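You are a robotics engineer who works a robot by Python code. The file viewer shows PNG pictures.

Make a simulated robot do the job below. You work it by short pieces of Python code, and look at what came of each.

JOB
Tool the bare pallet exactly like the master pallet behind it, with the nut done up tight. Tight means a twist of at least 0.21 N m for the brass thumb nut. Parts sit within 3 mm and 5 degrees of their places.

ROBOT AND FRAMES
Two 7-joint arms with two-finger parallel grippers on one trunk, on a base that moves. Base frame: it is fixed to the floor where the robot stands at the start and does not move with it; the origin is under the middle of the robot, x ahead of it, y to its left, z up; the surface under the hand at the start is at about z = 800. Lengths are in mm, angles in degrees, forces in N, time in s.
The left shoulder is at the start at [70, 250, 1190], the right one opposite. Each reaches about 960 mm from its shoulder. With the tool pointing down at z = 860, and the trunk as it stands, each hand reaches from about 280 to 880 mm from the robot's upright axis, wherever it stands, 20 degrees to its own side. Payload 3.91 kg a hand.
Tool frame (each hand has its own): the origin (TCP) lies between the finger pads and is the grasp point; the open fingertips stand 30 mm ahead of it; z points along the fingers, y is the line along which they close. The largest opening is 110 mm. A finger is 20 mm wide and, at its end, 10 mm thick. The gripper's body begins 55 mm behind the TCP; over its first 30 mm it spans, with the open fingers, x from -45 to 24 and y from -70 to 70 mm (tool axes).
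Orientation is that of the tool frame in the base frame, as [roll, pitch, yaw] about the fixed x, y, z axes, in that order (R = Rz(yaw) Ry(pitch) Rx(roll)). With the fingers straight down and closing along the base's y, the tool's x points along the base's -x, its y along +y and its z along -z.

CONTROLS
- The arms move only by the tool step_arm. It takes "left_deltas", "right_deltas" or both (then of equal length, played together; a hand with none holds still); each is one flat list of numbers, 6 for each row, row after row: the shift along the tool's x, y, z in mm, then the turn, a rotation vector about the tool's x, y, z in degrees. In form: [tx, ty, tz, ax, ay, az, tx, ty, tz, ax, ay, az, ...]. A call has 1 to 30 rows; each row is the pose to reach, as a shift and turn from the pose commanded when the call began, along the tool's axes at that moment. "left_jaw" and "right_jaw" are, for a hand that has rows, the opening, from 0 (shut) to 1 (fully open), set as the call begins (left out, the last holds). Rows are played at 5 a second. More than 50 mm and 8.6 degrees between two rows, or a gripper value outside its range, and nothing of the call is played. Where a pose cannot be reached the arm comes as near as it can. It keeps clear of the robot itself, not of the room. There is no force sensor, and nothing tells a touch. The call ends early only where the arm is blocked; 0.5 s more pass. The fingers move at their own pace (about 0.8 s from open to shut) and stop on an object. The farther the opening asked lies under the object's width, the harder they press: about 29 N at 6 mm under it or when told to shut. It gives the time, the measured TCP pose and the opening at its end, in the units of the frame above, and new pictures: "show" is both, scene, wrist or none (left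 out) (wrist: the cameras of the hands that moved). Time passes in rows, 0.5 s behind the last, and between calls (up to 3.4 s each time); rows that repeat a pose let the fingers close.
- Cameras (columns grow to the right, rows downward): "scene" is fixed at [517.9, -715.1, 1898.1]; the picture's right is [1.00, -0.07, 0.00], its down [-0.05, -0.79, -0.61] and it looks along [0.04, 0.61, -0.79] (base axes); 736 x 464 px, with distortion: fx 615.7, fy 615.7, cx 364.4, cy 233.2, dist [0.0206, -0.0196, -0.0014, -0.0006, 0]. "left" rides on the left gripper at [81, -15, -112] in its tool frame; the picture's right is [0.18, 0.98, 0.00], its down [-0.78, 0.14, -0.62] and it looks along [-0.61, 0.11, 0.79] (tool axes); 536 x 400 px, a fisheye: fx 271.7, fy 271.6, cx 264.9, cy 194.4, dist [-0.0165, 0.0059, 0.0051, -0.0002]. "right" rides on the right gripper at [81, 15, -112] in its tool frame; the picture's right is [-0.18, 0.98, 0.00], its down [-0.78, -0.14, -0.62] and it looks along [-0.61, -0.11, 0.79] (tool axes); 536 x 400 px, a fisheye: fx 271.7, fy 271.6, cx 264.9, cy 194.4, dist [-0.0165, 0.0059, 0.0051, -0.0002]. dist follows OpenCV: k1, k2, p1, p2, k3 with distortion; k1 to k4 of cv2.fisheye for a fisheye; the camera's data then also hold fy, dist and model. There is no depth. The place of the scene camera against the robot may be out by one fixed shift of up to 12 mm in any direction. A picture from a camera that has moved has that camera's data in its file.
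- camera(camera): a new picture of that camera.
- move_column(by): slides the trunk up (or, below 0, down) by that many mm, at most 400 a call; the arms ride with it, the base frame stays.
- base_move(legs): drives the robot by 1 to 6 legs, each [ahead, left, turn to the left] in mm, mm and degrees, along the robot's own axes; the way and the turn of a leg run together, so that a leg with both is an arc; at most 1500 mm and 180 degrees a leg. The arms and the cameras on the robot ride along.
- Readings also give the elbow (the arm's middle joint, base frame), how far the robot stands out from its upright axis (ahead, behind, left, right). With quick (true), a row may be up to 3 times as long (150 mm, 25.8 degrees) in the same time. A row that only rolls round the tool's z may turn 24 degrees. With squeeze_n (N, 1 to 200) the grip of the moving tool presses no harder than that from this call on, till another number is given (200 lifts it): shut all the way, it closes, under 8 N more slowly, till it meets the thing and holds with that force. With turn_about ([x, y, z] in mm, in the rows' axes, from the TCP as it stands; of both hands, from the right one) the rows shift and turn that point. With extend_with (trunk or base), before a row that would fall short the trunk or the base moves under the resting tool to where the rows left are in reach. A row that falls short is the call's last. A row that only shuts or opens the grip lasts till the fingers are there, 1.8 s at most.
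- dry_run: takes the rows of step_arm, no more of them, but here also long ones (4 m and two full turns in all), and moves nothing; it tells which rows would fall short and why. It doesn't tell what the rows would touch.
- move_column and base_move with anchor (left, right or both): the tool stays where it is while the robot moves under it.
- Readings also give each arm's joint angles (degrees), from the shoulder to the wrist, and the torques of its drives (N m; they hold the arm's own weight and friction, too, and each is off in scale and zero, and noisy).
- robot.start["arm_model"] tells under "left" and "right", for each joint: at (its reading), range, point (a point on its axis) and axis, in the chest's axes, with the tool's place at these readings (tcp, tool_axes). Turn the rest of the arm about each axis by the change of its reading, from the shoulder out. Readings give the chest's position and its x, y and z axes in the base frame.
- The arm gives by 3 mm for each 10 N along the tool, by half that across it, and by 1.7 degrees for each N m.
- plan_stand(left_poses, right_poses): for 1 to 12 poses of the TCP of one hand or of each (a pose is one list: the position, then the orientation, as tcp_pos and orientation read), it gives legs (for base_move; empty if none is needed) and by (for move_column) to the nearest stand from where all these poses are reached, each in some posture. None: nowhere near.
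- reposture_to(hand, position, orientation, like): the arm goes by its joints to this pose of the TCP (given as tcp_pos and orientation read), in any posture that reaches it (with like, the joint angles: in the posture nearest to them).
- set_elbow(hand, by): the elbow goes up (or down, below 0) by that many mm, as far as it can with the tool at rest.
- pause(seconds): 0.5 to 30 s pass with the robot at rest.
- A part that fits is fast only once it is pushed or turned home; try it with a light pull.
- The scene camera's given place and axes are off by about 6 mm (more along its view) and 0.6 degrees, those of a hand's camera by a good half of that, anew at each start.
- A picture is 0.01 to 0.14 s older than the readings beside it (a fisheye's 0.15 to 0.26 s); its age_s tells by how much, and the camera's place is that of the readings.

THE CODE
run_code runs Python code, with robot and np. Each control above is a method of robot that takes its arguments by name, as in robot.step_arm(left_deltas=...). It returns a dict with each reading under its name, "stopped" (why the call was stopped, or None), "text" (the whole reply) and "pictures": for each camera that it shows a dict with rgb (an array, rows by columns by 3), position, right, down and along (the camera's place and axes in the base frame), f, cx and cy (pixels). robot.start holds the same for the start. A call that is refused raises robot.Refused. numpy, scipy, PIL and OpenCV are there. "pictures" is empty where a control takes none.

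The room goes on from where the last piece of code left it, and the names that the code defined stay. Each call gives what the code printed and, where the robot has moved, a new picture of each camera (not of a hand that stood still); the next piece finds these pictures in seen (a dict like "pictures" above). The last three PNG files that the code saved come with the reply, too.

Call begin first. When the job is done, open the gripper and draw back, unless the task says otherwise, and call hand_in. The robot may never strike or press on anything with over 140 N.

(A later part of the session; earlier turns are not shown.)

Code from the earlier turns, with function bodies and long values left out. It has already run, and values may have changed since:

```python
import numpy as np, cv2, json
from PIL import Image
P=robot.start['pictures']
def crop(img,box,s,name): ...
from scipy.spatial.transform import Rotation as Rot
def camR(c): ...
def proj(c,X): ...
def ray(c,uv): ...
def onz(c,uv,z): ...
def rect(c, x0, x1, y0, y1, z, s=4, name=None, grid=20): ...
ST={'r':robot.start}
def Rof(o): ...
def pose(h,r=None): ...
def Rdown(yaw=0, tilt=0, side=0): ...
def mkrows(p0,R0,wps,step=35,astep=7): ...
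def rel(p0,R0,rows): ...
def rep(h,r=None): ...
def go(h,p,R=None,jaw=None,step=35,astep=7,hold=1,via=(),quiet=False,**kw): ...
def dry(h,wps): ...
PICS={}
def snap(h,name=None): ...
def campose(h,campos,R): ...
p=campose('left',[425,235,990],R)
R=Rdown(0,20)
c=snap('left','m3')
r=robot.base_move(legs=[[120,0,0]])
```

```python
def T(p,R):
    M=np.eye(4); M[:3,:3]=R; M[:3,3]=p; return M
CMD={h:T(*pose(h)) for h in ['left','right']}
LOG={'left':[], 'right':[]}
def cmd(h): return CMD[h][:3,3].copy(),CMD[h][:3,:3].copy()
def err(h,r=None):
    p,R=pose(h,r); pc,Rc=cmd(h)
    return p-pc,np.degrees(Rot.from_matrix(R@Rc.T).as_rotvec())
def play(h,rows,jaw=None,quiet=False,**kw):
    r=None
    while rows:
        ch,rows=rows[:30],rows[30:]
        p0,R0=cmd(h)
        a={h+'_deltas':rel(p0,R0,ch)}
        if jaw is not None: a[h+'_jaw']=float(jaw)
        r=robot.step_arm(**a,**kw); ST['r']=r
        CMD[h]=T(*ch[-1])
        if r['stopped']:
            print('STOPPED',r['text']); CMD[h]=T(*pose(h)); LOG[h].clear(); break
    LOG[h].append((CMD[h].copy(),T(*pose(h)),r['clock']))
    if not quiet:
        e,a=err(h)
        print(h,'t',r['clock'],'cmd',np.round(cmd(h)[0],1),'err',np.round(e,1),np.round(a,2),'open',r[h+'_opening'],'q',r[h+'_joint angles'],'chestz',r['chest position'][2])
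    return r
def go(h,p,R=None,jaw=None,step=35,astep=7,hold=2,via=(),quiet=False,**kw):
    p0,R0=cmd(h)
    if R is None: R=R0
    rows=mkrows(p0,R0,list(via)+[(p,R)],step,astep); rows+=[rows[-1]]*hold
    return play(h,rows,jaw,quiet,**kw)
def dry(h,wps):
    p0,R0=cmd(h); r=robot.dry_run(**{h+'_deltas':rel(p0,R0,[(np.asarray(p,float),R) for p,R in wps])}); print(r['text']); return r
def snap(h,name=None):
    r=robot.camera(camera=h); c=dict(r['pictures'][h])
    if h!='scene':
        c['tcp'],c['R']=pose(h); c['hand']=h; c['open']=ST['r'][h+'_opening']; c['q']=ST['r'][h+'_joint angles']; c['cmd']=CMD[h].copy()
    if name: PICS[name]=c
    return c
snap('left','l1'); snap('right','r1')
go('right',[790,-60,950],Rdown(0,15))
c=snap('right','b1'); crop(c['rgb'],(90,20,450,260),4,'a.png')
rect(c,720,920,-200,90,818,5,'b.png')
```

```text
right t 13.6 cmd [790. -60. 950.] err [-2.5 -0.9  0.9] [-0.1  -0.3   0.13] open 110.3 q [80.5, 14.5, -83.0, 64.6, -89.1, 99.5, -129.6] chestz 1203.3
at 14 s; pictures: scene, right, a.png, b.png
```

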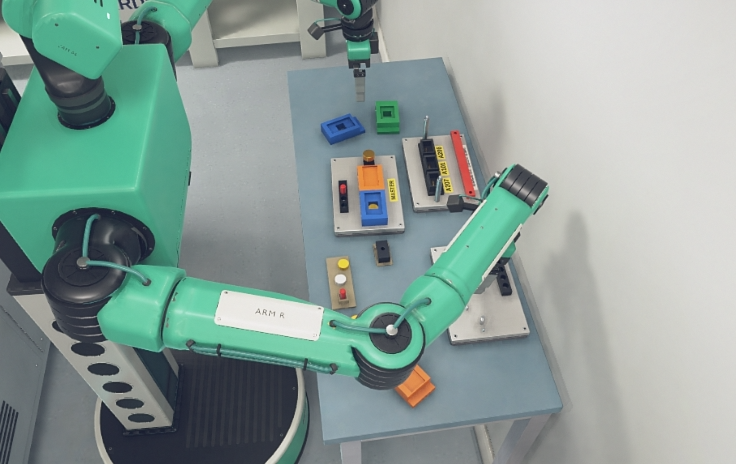

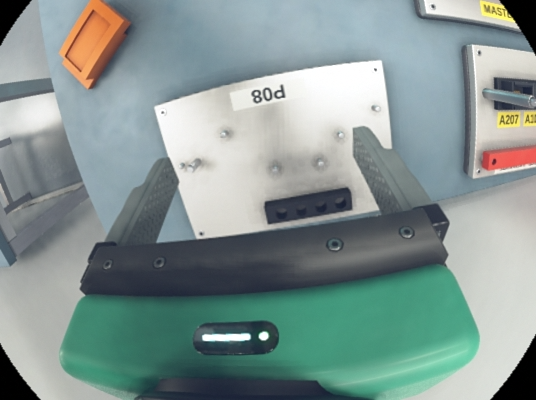

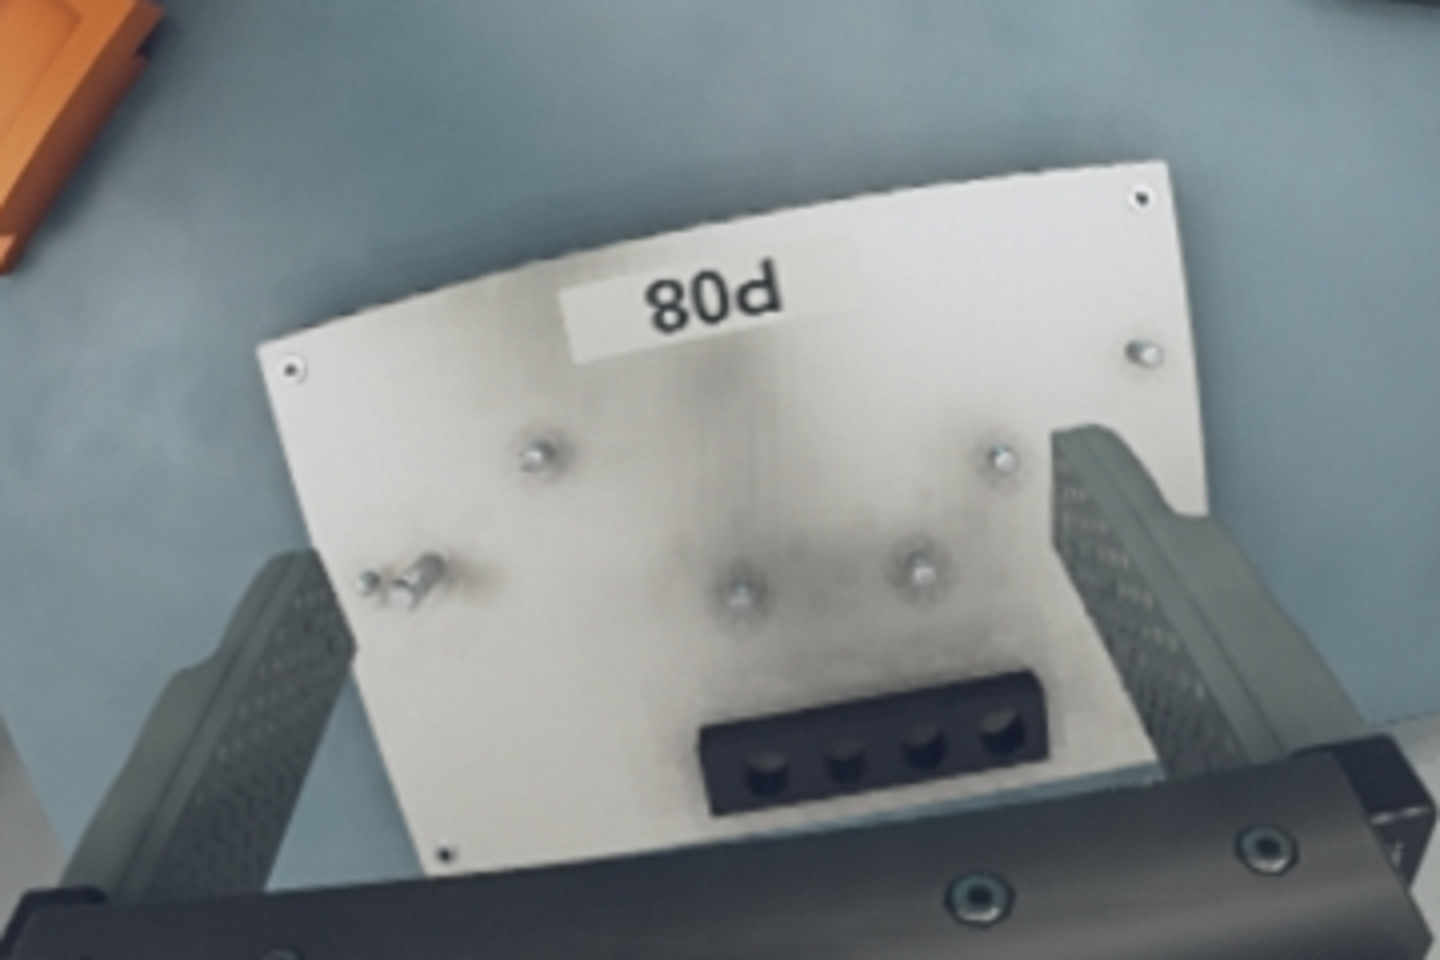

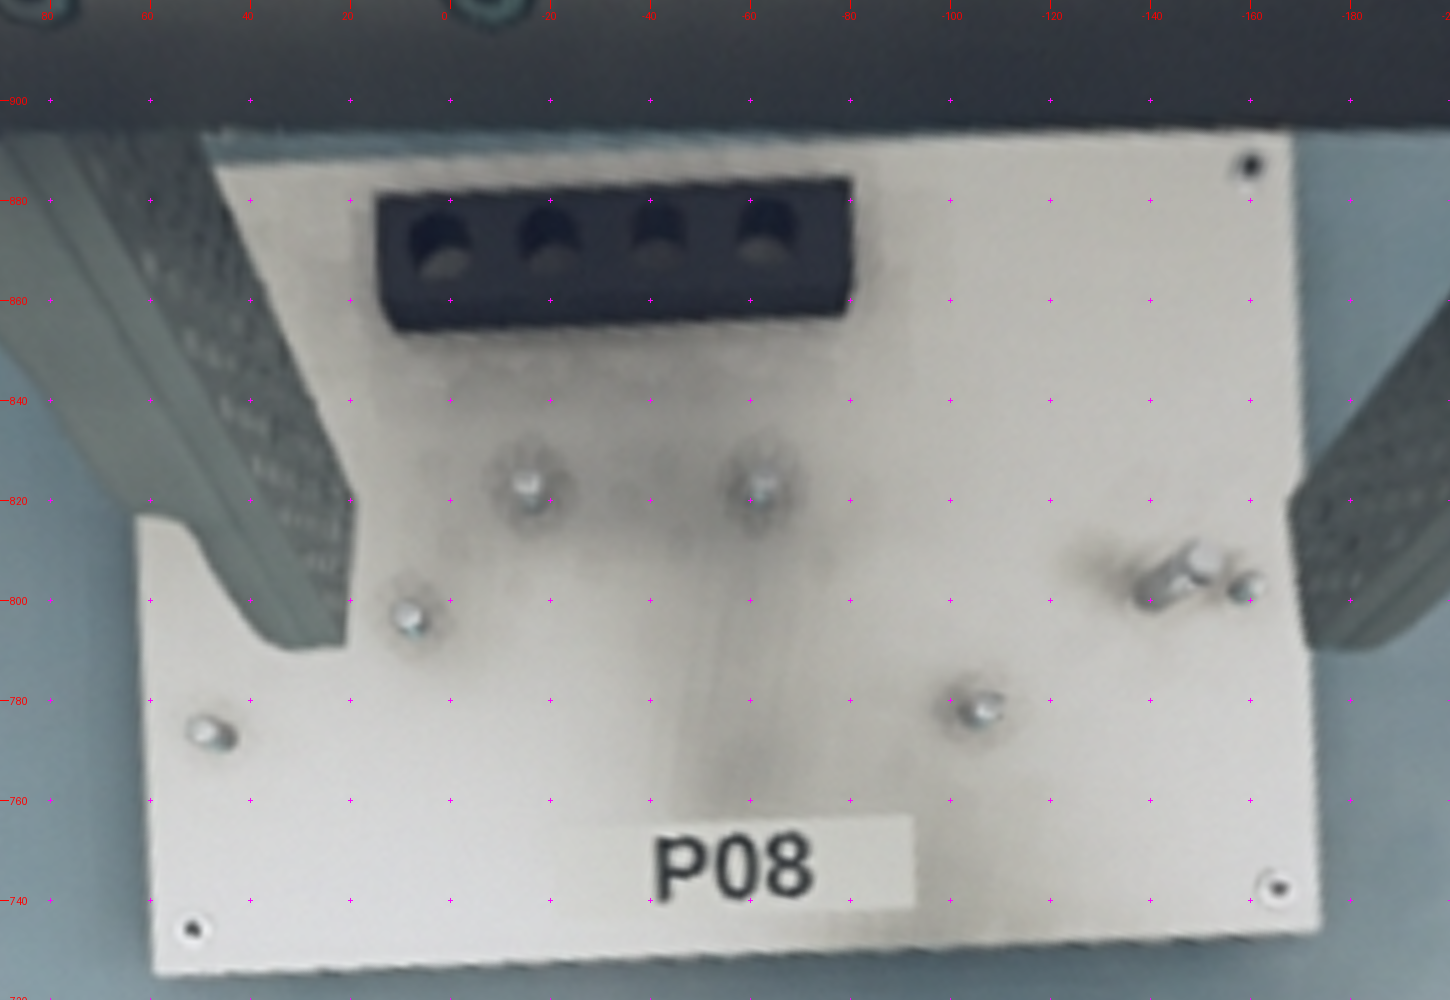

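```python
views=[('b2',[770,-60,900],Rdown(0,-5)),('b3',[790,-110,910],Rdown(-45,10)),('b4',[800,-90,920],Rdown(-88,15)),('b5',[800,-60,880],Rdown(-88,0))]
dry('right',[(p,R) for n,p,R in views])
```

```text
every row is in reach
at 14 s; pictures: scene
```

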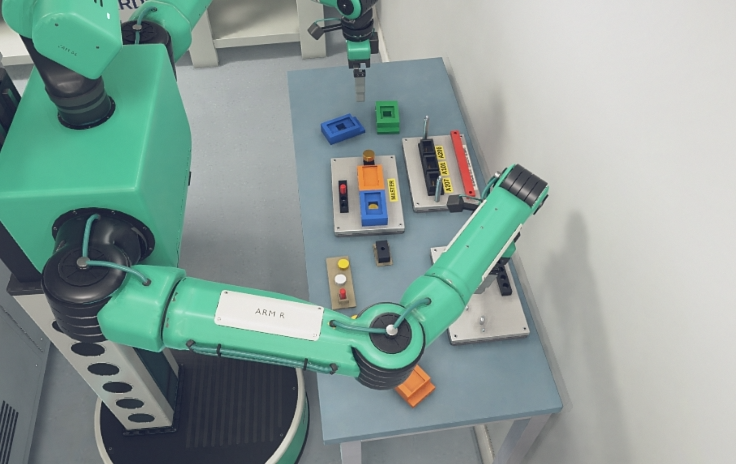

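```python
views2=[('b6',[790,-20,910],Rdown(45,10)),('b7',[800,-20,920],Rdown(92,15)),('b8',[800,-60,880],Rdown(92,0))]
dry('right',[(p,R) for n,p,R in views2])
```

```text
right hand would fall short: row 2, 3 (row 2: joint 7 at its end (1 is at the shoulder); short by 13.0 mm and 44.0 degrees; another posture of the arm reaches the last pose; with extend_with the robot looks for a place from which the rows are in reach)
at 14 s; pictures: scene
```

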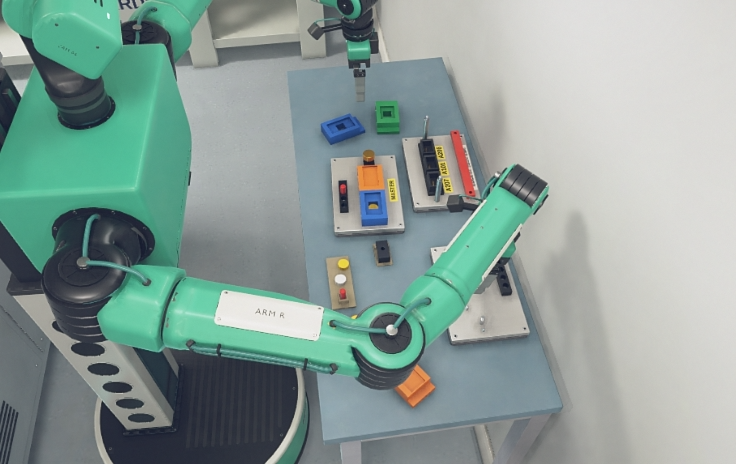

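```python
for n,p,R in views:
    go('right',p,R); c=snap('right',n)
def montage(imgs,cols,name):
    h=max(i.shape[0] for i in imgs); w=max(i.shape[1] for i in imgs); rows=(len(imgs)+cols-1)//cols
    M=np.zeros((rows*h,cols*w,3),np.uint8)
    for k,i in enumerate(imgs): M[(k//cols)*h:(k//cols)*h+i.shape[0],(k%cols)*w:(k%cols)*w+i.shape[1]]=i
    Image.fromarray(M).save(name)
montage([rect(PICS[n],720,910,-190,80,818,3) for n in ['b2','b3','b4','b5']],2,'a.png')
crop(PICS['b5']['rgb'],(90,0,450,260),4,'b.png')
```

```text
right t 14.7 cmd [770. -60. 900.] err [-2.5  0.6  0.2] [-0.3  -0.3  -0.03] open 110.3 q [77.4, 21.8, -87.8, 84.2, -106.4, 84.0, -116.9] chestz 1203.3
right t 16.7 cmd [ 790. -110.  910.] err [-3.1  0.1  2.3] [ 0.    0.14 -0.08] open 110.3 q [74.9, 25.0, -80.2, 74.9, -94.0, 88.9, -86.3] chestz 1203.3
right t 18.5 cmd [800. -90. 920.] err [-2.3 -0.2  0.6] [-0.21  0.19 -0.05] open 110.3 q [72.7, 26.6, -76.4, 78.4, -96.2, 81.3, -42.7] chestz 1203.3
right t 19.9 cmd [800. -60. 880.] err [-2.8 -0.6  0.1] [-0.1 -0.1  0. ] open 110.3 q [74.7, 17.7, -84.4, 72.5, -104.5, 86.2, -37.3] chestz 1203.3
at 20 s; pictures: scene, right, a.png, b.png
```

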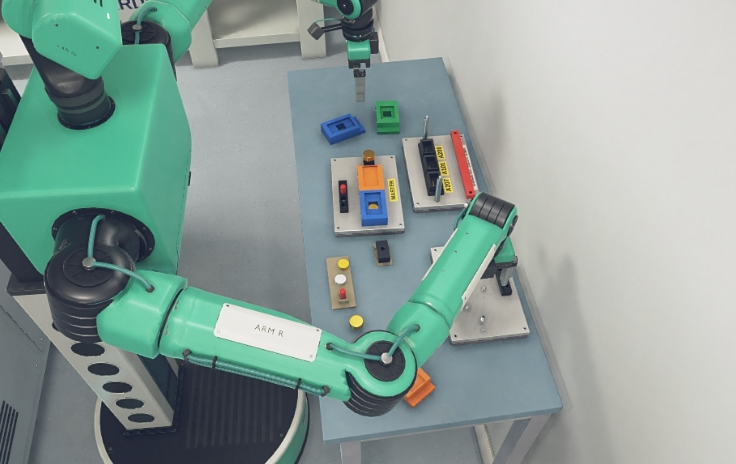

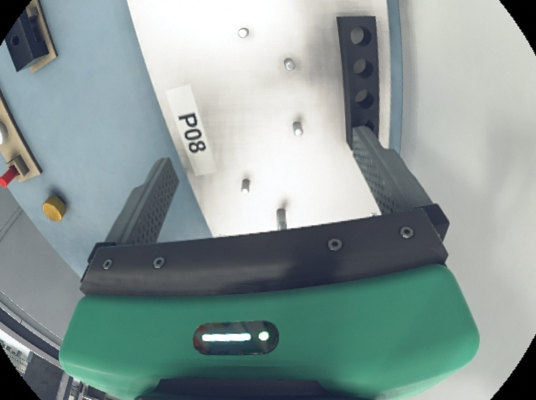

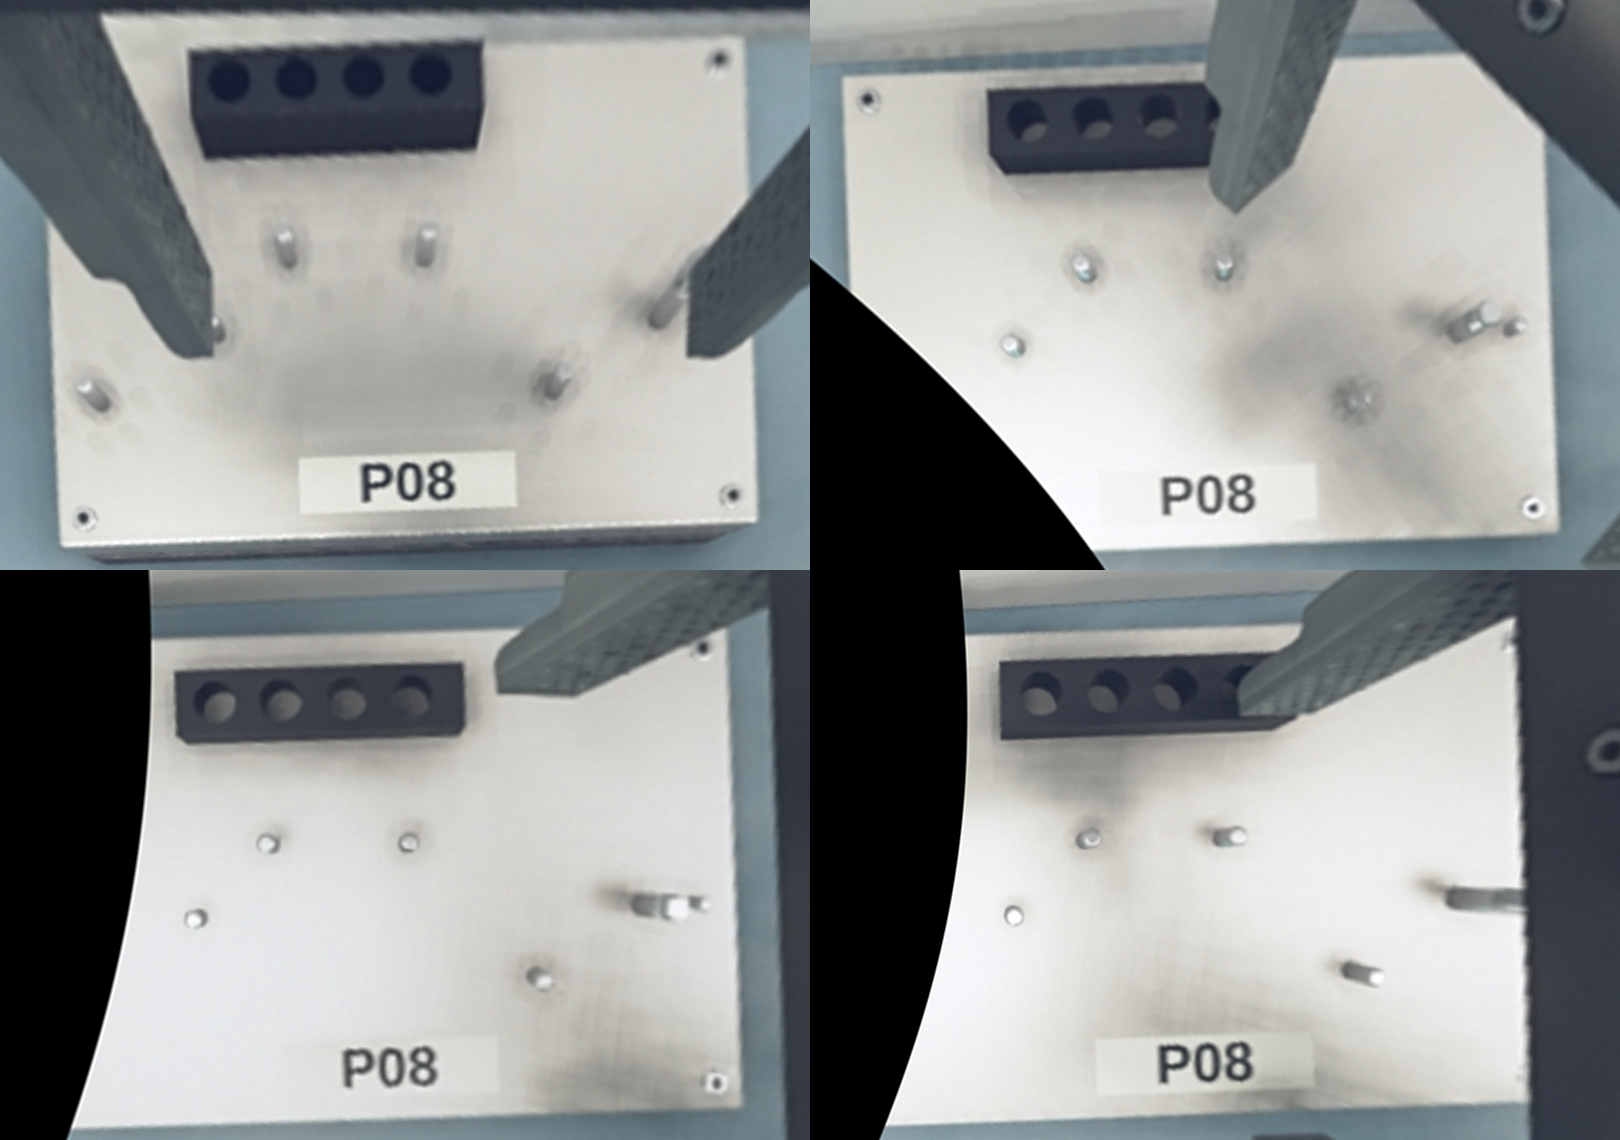

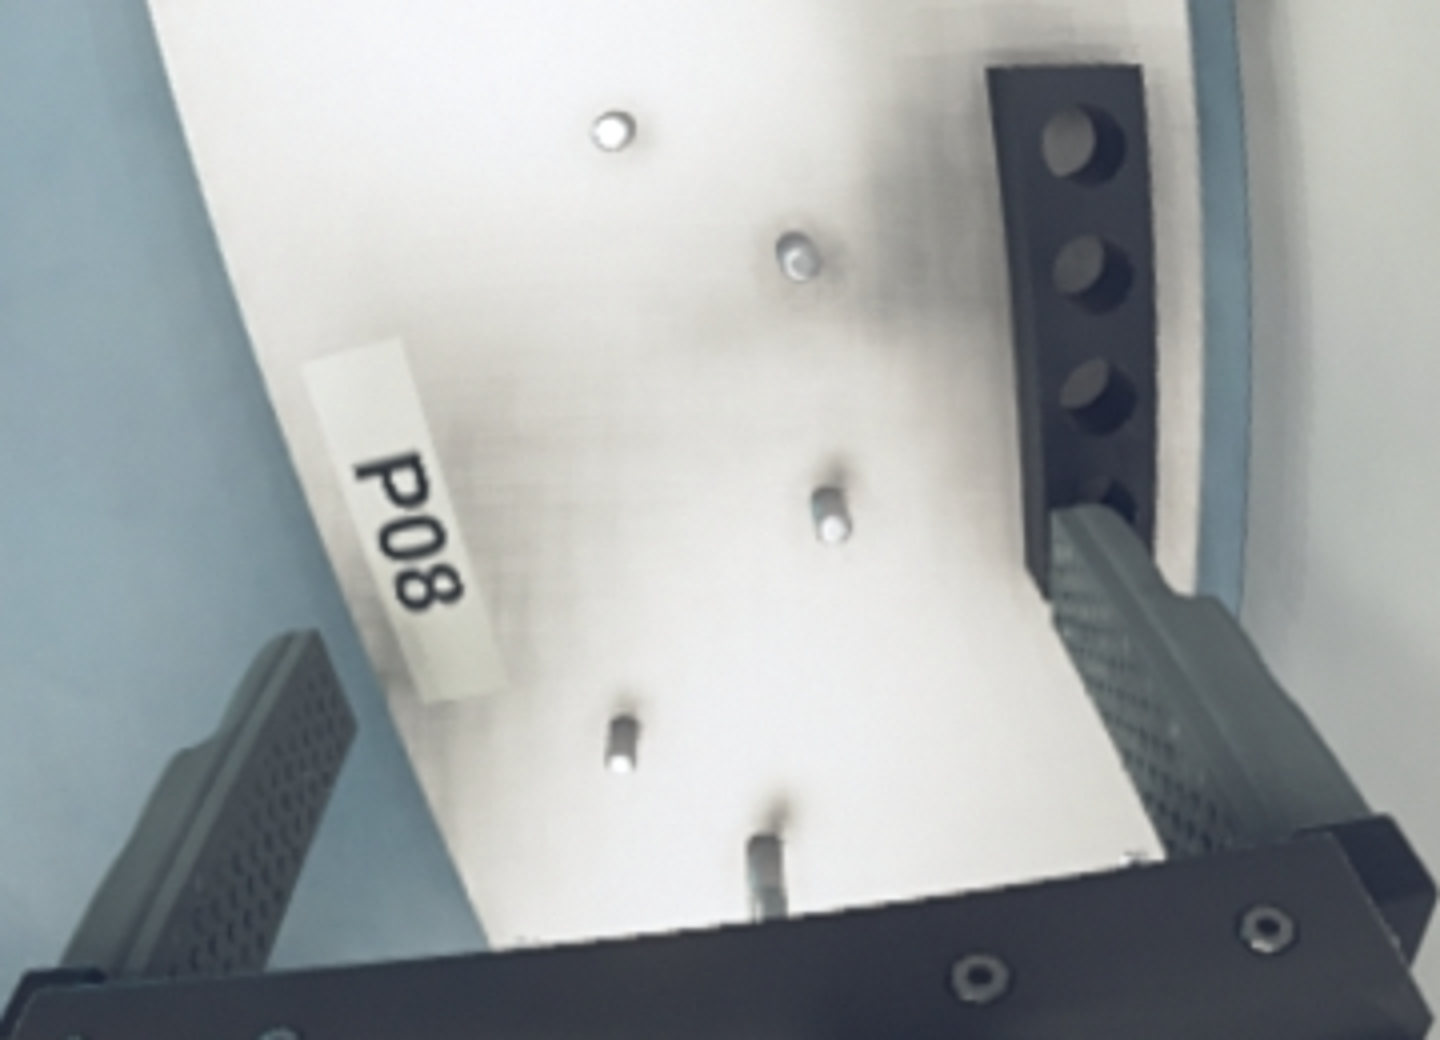

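```python
go('right',[790,-130,930],Rdown(-88,15),quiet=True); snap('right','b6')
go('right',[660,-270,915],Rdown(-55,10),via=[([740,-180,940],Rdown(-70,10))]); snap('right','o1')
go('right',[665,-250,900],Rdown(0,0)); snap('right','o2')
go('right',[575,-60,900],Rdown(0,10)); snap('right','c1')
go('right',[640,40,900],Rdown(0,5)); snap('right','c2')
def up(img,box,s): 
    im=Image.fromarray(img).crop(box); return np.array(im.resize((int(im.width*s),int(im.height*s)),Image.BICUBIC))
montage([up(PICS[n]['rgb'],(110,0,430,240),2.5) for n in ['o1','o2','c1','c2']],2,'a.png')
```

```text
right t 24.1 cmd [ 660. -270.  915.] err [-3.   0.4  0.5] [-0.03 -0.14 -0.42] open 110.3 q [68.9, 55.4, -77.6, 106.3, -93.3, 85.6, -75.3] chestz 1201.7
right t 26.3 cmd [ 665. -250.  900.] err [-4.7  0.5  1. ] [0.1 0.1 0.3] open 110.3 q [71.7, 51.4, -83.3, 108.9, -103.3, 86.2, -122.9] chestz 1201.5
right t 28.7 cmd [575. -60. 900.] err [-2.4  1.9  0.8] [ 0.  -0.1 -0. ] open 110.3 q [69.9, 28.6, -84.5, 111.7, -98.2, 93.8, -97.6] chestz 1201.6
right t 30.2 cmd [640.  40. 900.] err [-3.5 -0.8  1.6] [-0.1   0.1   0.11] open 110.3 q [72.8, 13.3, -85.3, 94.2, -101.9, 92.8, -99.9] chestz 1201.6
at 30 s; pictures: scene, right, a.png
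```

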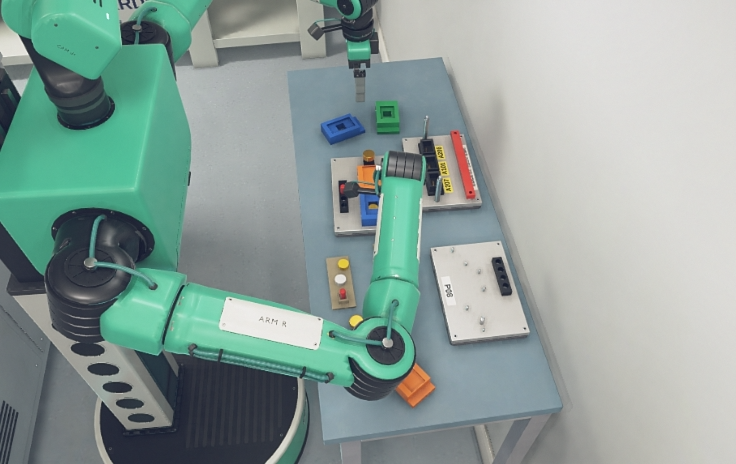

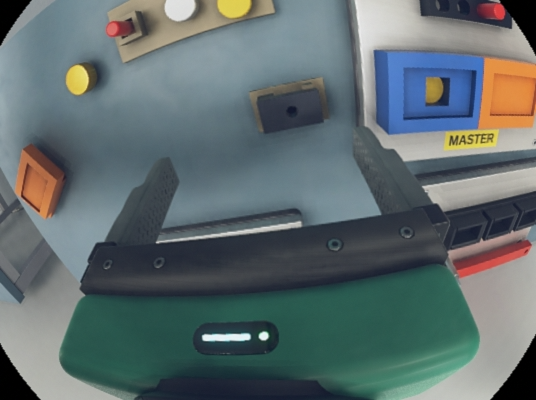

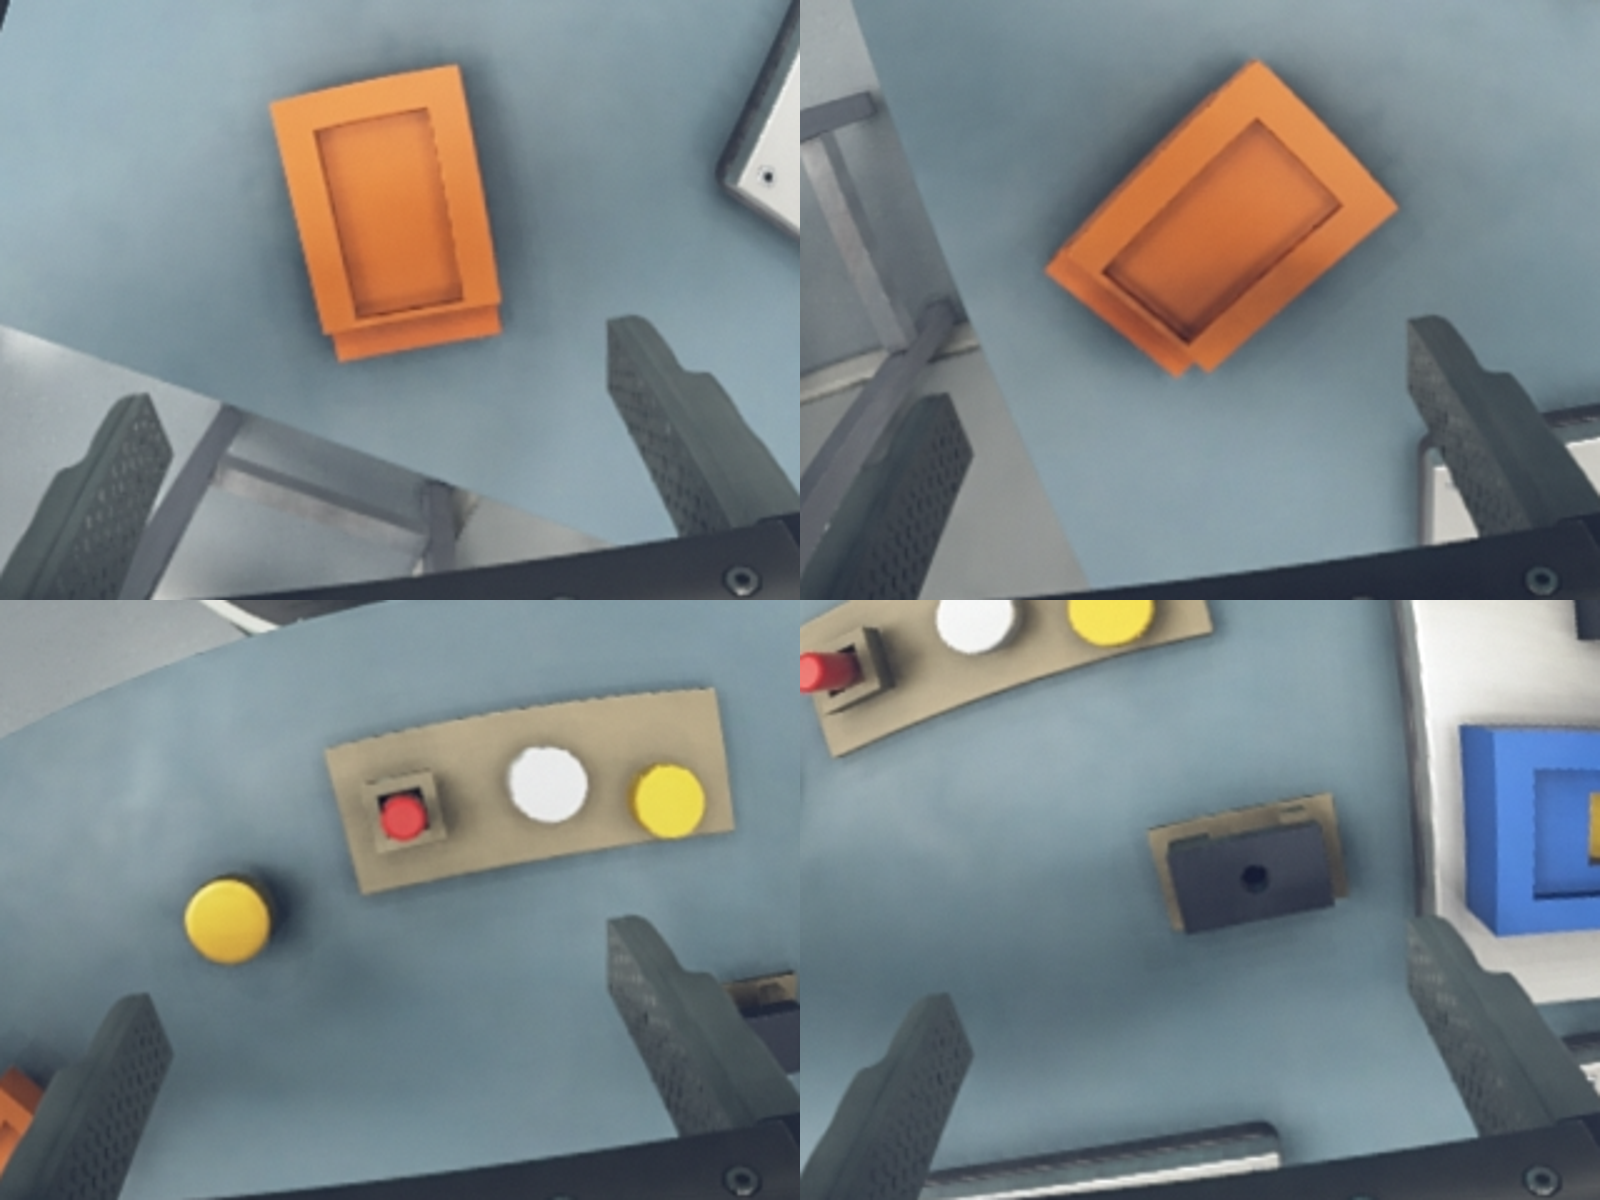

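```python
R=Rdown(0,-35)
dry('right',[([600,30,895],R),([530,-50,905],R)])
go('right',[600,30,895],R,via=[([615,30,915],Rdown(0,-15))]); snap('right','c3')
go('right',[530,-50,905],R); snap('right','c4')
crop(PICS['c3']['rgb'],(110,0,430,200),4.5,'a.png')
crop(PICS['c4']['rgb'],(110,0,430,200),4.5,'b.png')
```

```text
every row is in reach
right t 31.8 cmd [600.  30. 895.] err [-3.5 -0.2  0.4] [-0.  -0.2 -0.2] open 110.3 q [74.8, 14.4, -101.0, 118.0, -143.9, 94.6, -73.3] chestz 1201.6
right t 33.5 cmd [530. -50. 905.] err [-4.5  2.2  1.8] [-0.  -0.1 -0.1] open 110.3 q [77.0, 23.0, -106.9, 135.2, -146.0, 99.0, -65.2] chestz 1202.1
at 33 s; pictures: scene, right, a.png, b.png
```

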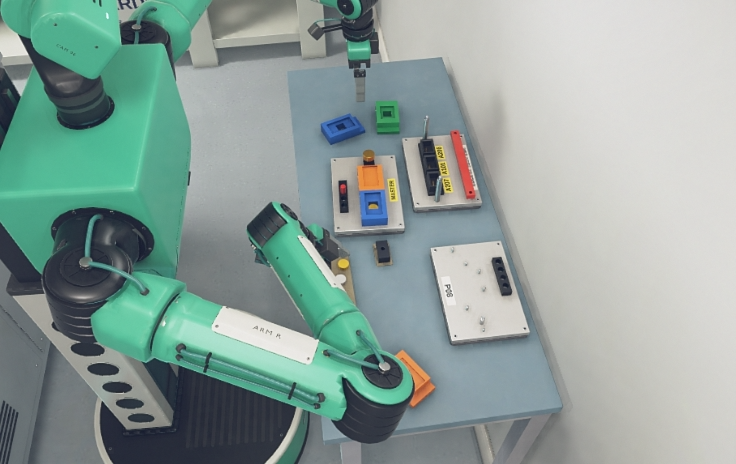

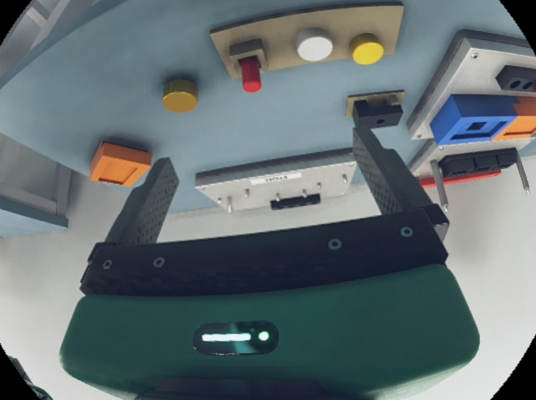

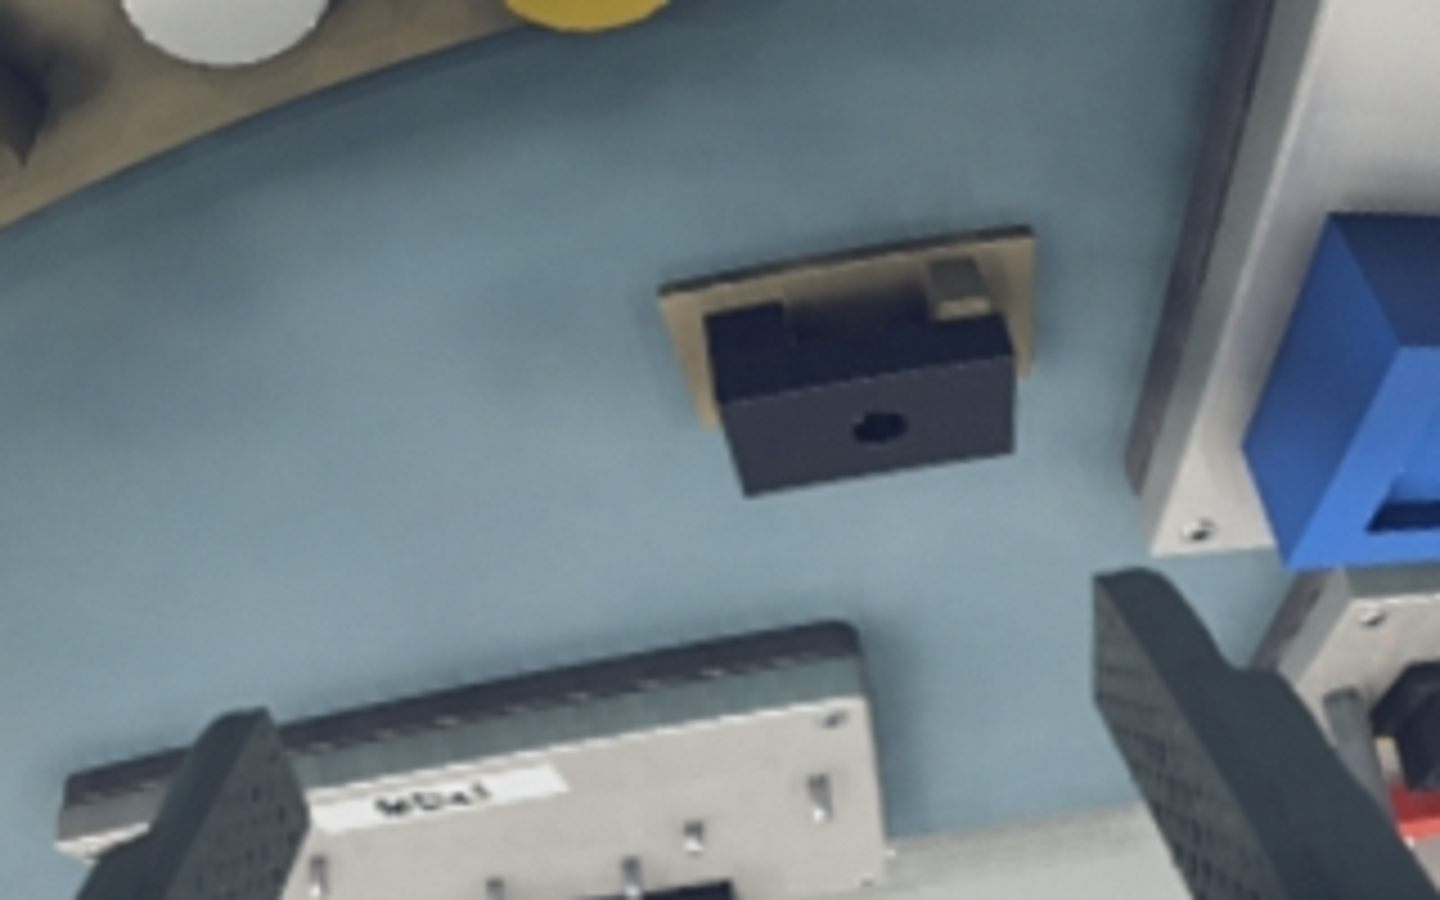

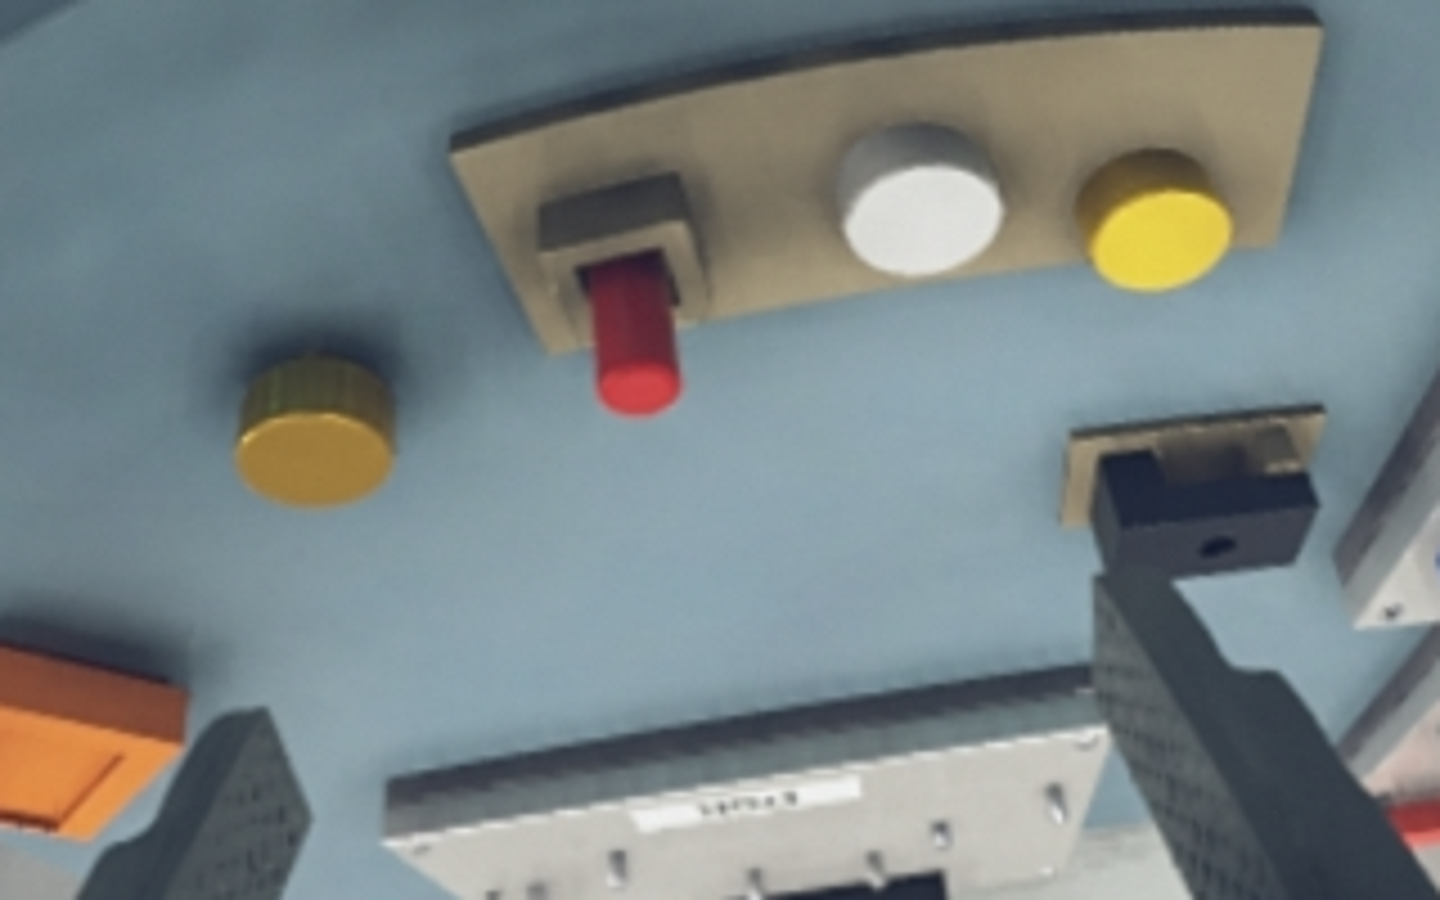

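```python
go('right',[600,-330,1000],Rdown(0,0),via=[([560,-70,960],Rdown(0,-15))]); snap('right','r2')
vl=[('n1',[590,480,915],Rdown(22,10)),('n2',[560,470,905],Rdown(-20,-10)),('n3',[590,430,925],Rdown(-70,10)),('m4',[620,300,930],Rdown(-90,0)),('m5',[620,170,935],Rdown(-90,15))]
dry('left',[(p,R) for n,p,R in vl])
for n,p,R in vl:
    go('left',p,R); snap('left',n)
montage([up(PICS[n]['rgb'],(110,0,430,240),2.5) for n in ['n1','n2','n3','m4']],2,'a.png')
```

```text
right t 36.2 cmd [ 600. -330. 1000.] err [-3.8 -0.4  1.9] [-0.  -0.   0.1] open 110.3 q [86.9, 68.7, -88.0, 121.7, -91.6, 89.7, -127.0] chestz 1203.9
every row is in reach
left t 37.8 cmd [590. 480. 915.] err [-0.1  3.4 -1.5] [ 0.04 -0.09  0.  ] open 109.9 q [72.1, 78.6, -84.6, 104.8, 90.7, -85.6, 47.5] chestz 1203.9
left t 39.7 cmd [560. 470. 905.] err [ 0.2  1.3 -1.6] [ 0.15 -0.16 -0.27] open 109.9 q [66.8, 89.2, -85.0, 119.6, 78.0, -64.5, 12.2] chestz 1203.9
left t 41.9 cmd [590. 430. 925.] err [-0.6 -0.3  1.2] [ 0.13 -0.06 -0.02] open 109.9 q [75.5, 74.0, -87.5, 115.8, 76.4, -90.3, -27.2] chestz 1203.8
left t 43.7 cmd [620. 300. 930.] err [-0.5  0.4 -1.9] [ 0.1 -0.2 -0. ] open 109.9 q [76.3, 61.4, -87.2, 116.6, 79.8, -84.6, -34.6] chestz 1207.1
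left t 45.9 cmd [620. 170. 935.] err [ 1.  -0.9  0. ] [ 0.2  -0.1   0.07] open 109.9 q [80.4, 37.1, -91.6, 113.9, 76.3, -101.0, -13.0] chestz 1203.7
at 46 s; pictures: scene, right, left, a.png
```

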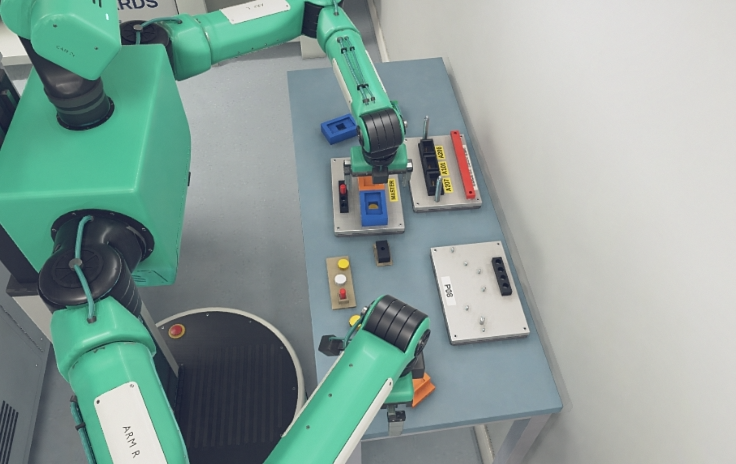

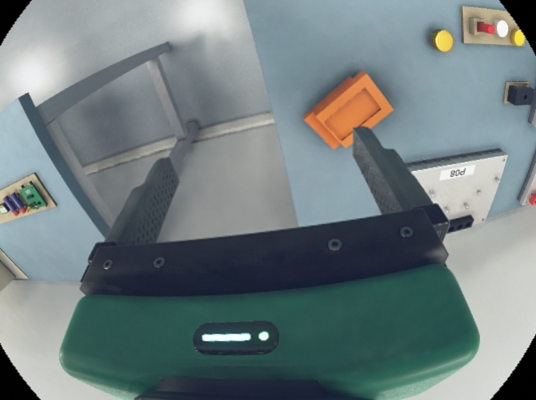

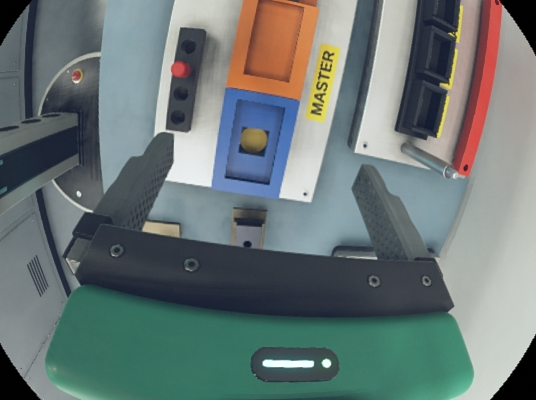

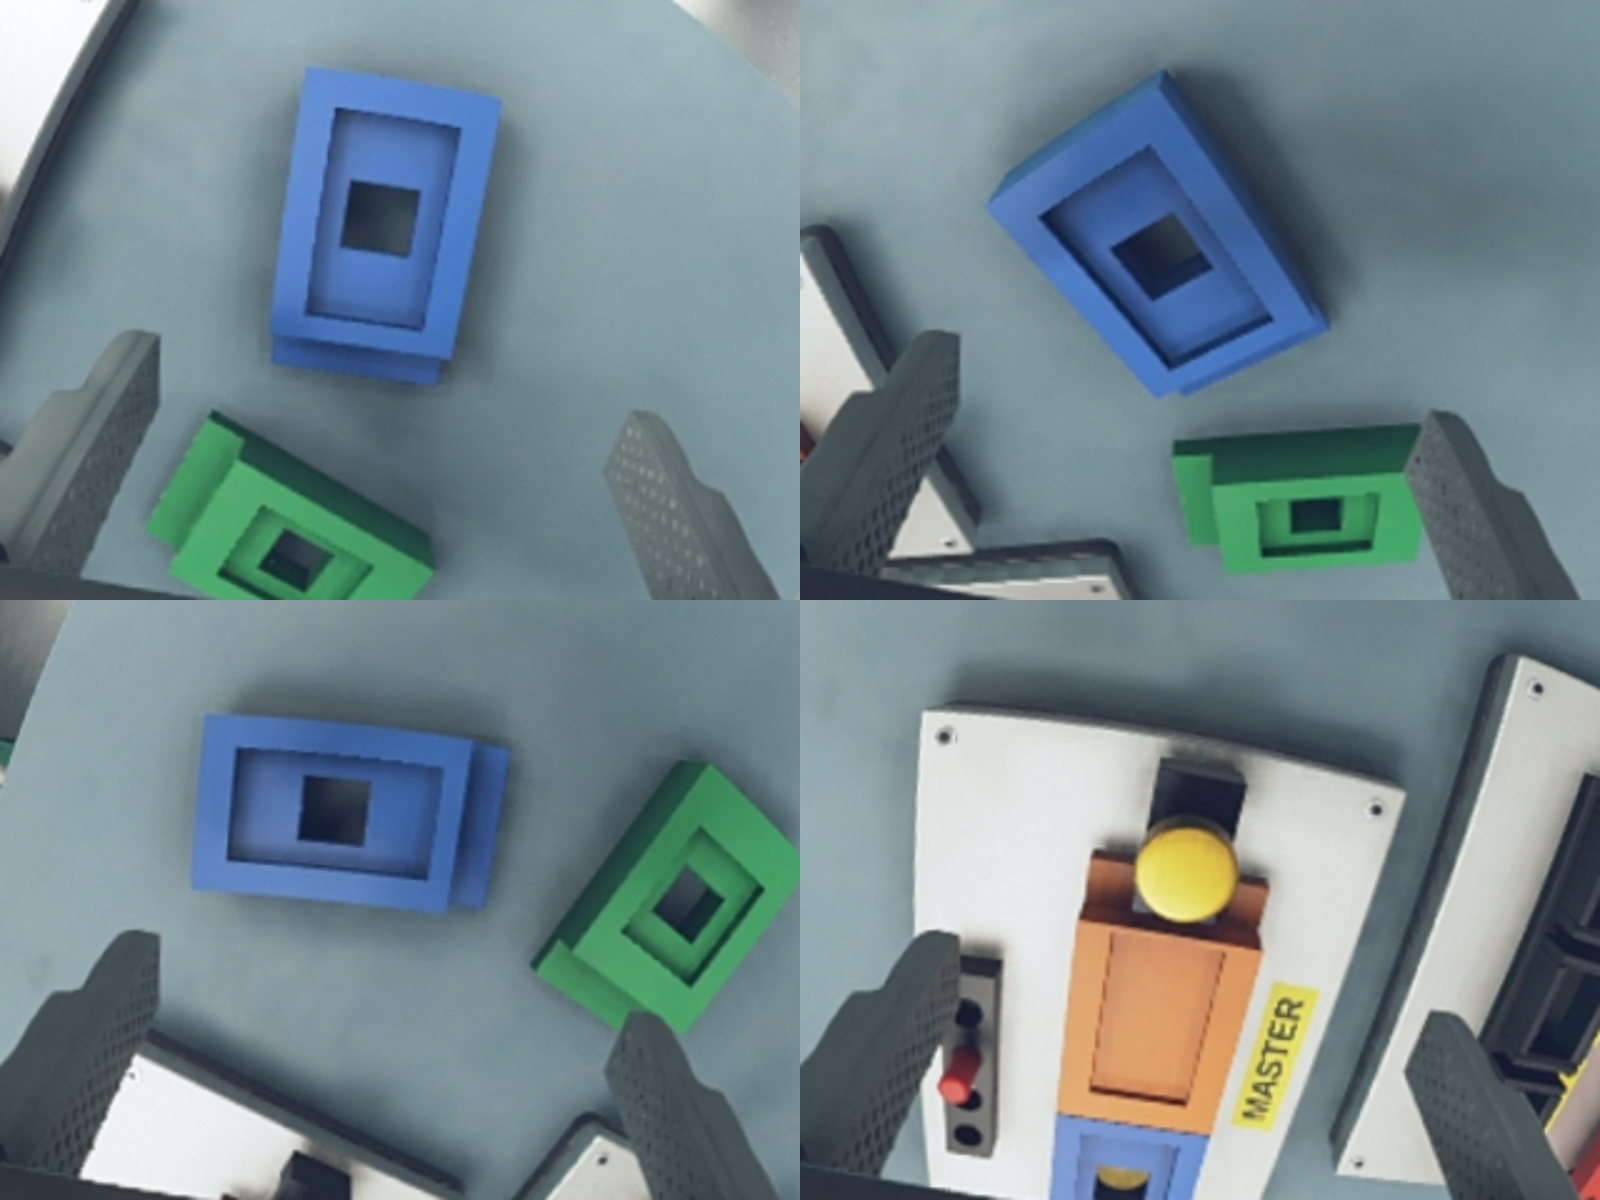

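```python
vl=[('lb0',[660,30,950],Rdown(-60,0)),('lb1',[795,-70,930],Rdown(-88,10)),('lb2',[797,-10,890],Rdown(-88,0)),('lb3',[780,-50,920],Rdown(-30,5)),('lb4',[760,-40,930],Rdown(10,0))]
dry('left',[(p,R) for n,p,R in vl])
for n,p,R in vl:
    go('left',p,R); snap('left',n)
montage([rect(PICS[n],720,910,-190,80,818,3) for n in ['lb1','lb2','lb3','lb4']],2,'a.png')
```

```text
every row is in reach
left t 47.6 cmd [660.  30. 950.] err [0.8 0.6 1.9] [ 0.01 -0.22  0.1 ] open 109.9 q [77.0, 22.9, -83.2, 101.6, 78.2, -93.9, 17.5] chestz 1204.2
left t 49.5 cmd [795. -70. 930.] err [-0.6 -1.3 -0.1] [ 0.11 -0.19  0.07] open 109.9 q [81.4, -4.0, -89.2, 54.5, 76.9, -94.7, -29.3] chestz 1206.3
left t 50.7 cmd [797. -10. 890.] err [-0.6 -1.9  1.1] [ 0.2   0.01 -0.  ] open 109.9 q [76.6, 8.4, -86.8, 65.8, 77.0, -85.6, -30.5] chestz 1208.7
left t 53.1 cmd [780. -50. 920.] err [ 0.4  0.6 -0.8] [ 0.09 -0.05 -0.21] open 109.9 q [76.8, 2.6, -82.5, 61.9, 77.4, -94.0, 28.3] chestz 1206.7
left t 54.8 cmd [760. -40. 930.] err [0.4 0.1 1. ] [ 0.17 -0.38  0.  ] open 109.9 q [75.2, 7.8, -79.9, 73.7, 73.1, -93.3, 74.1] chestz 1206.4
at 55 s; pictures: scene, left, a.png
```

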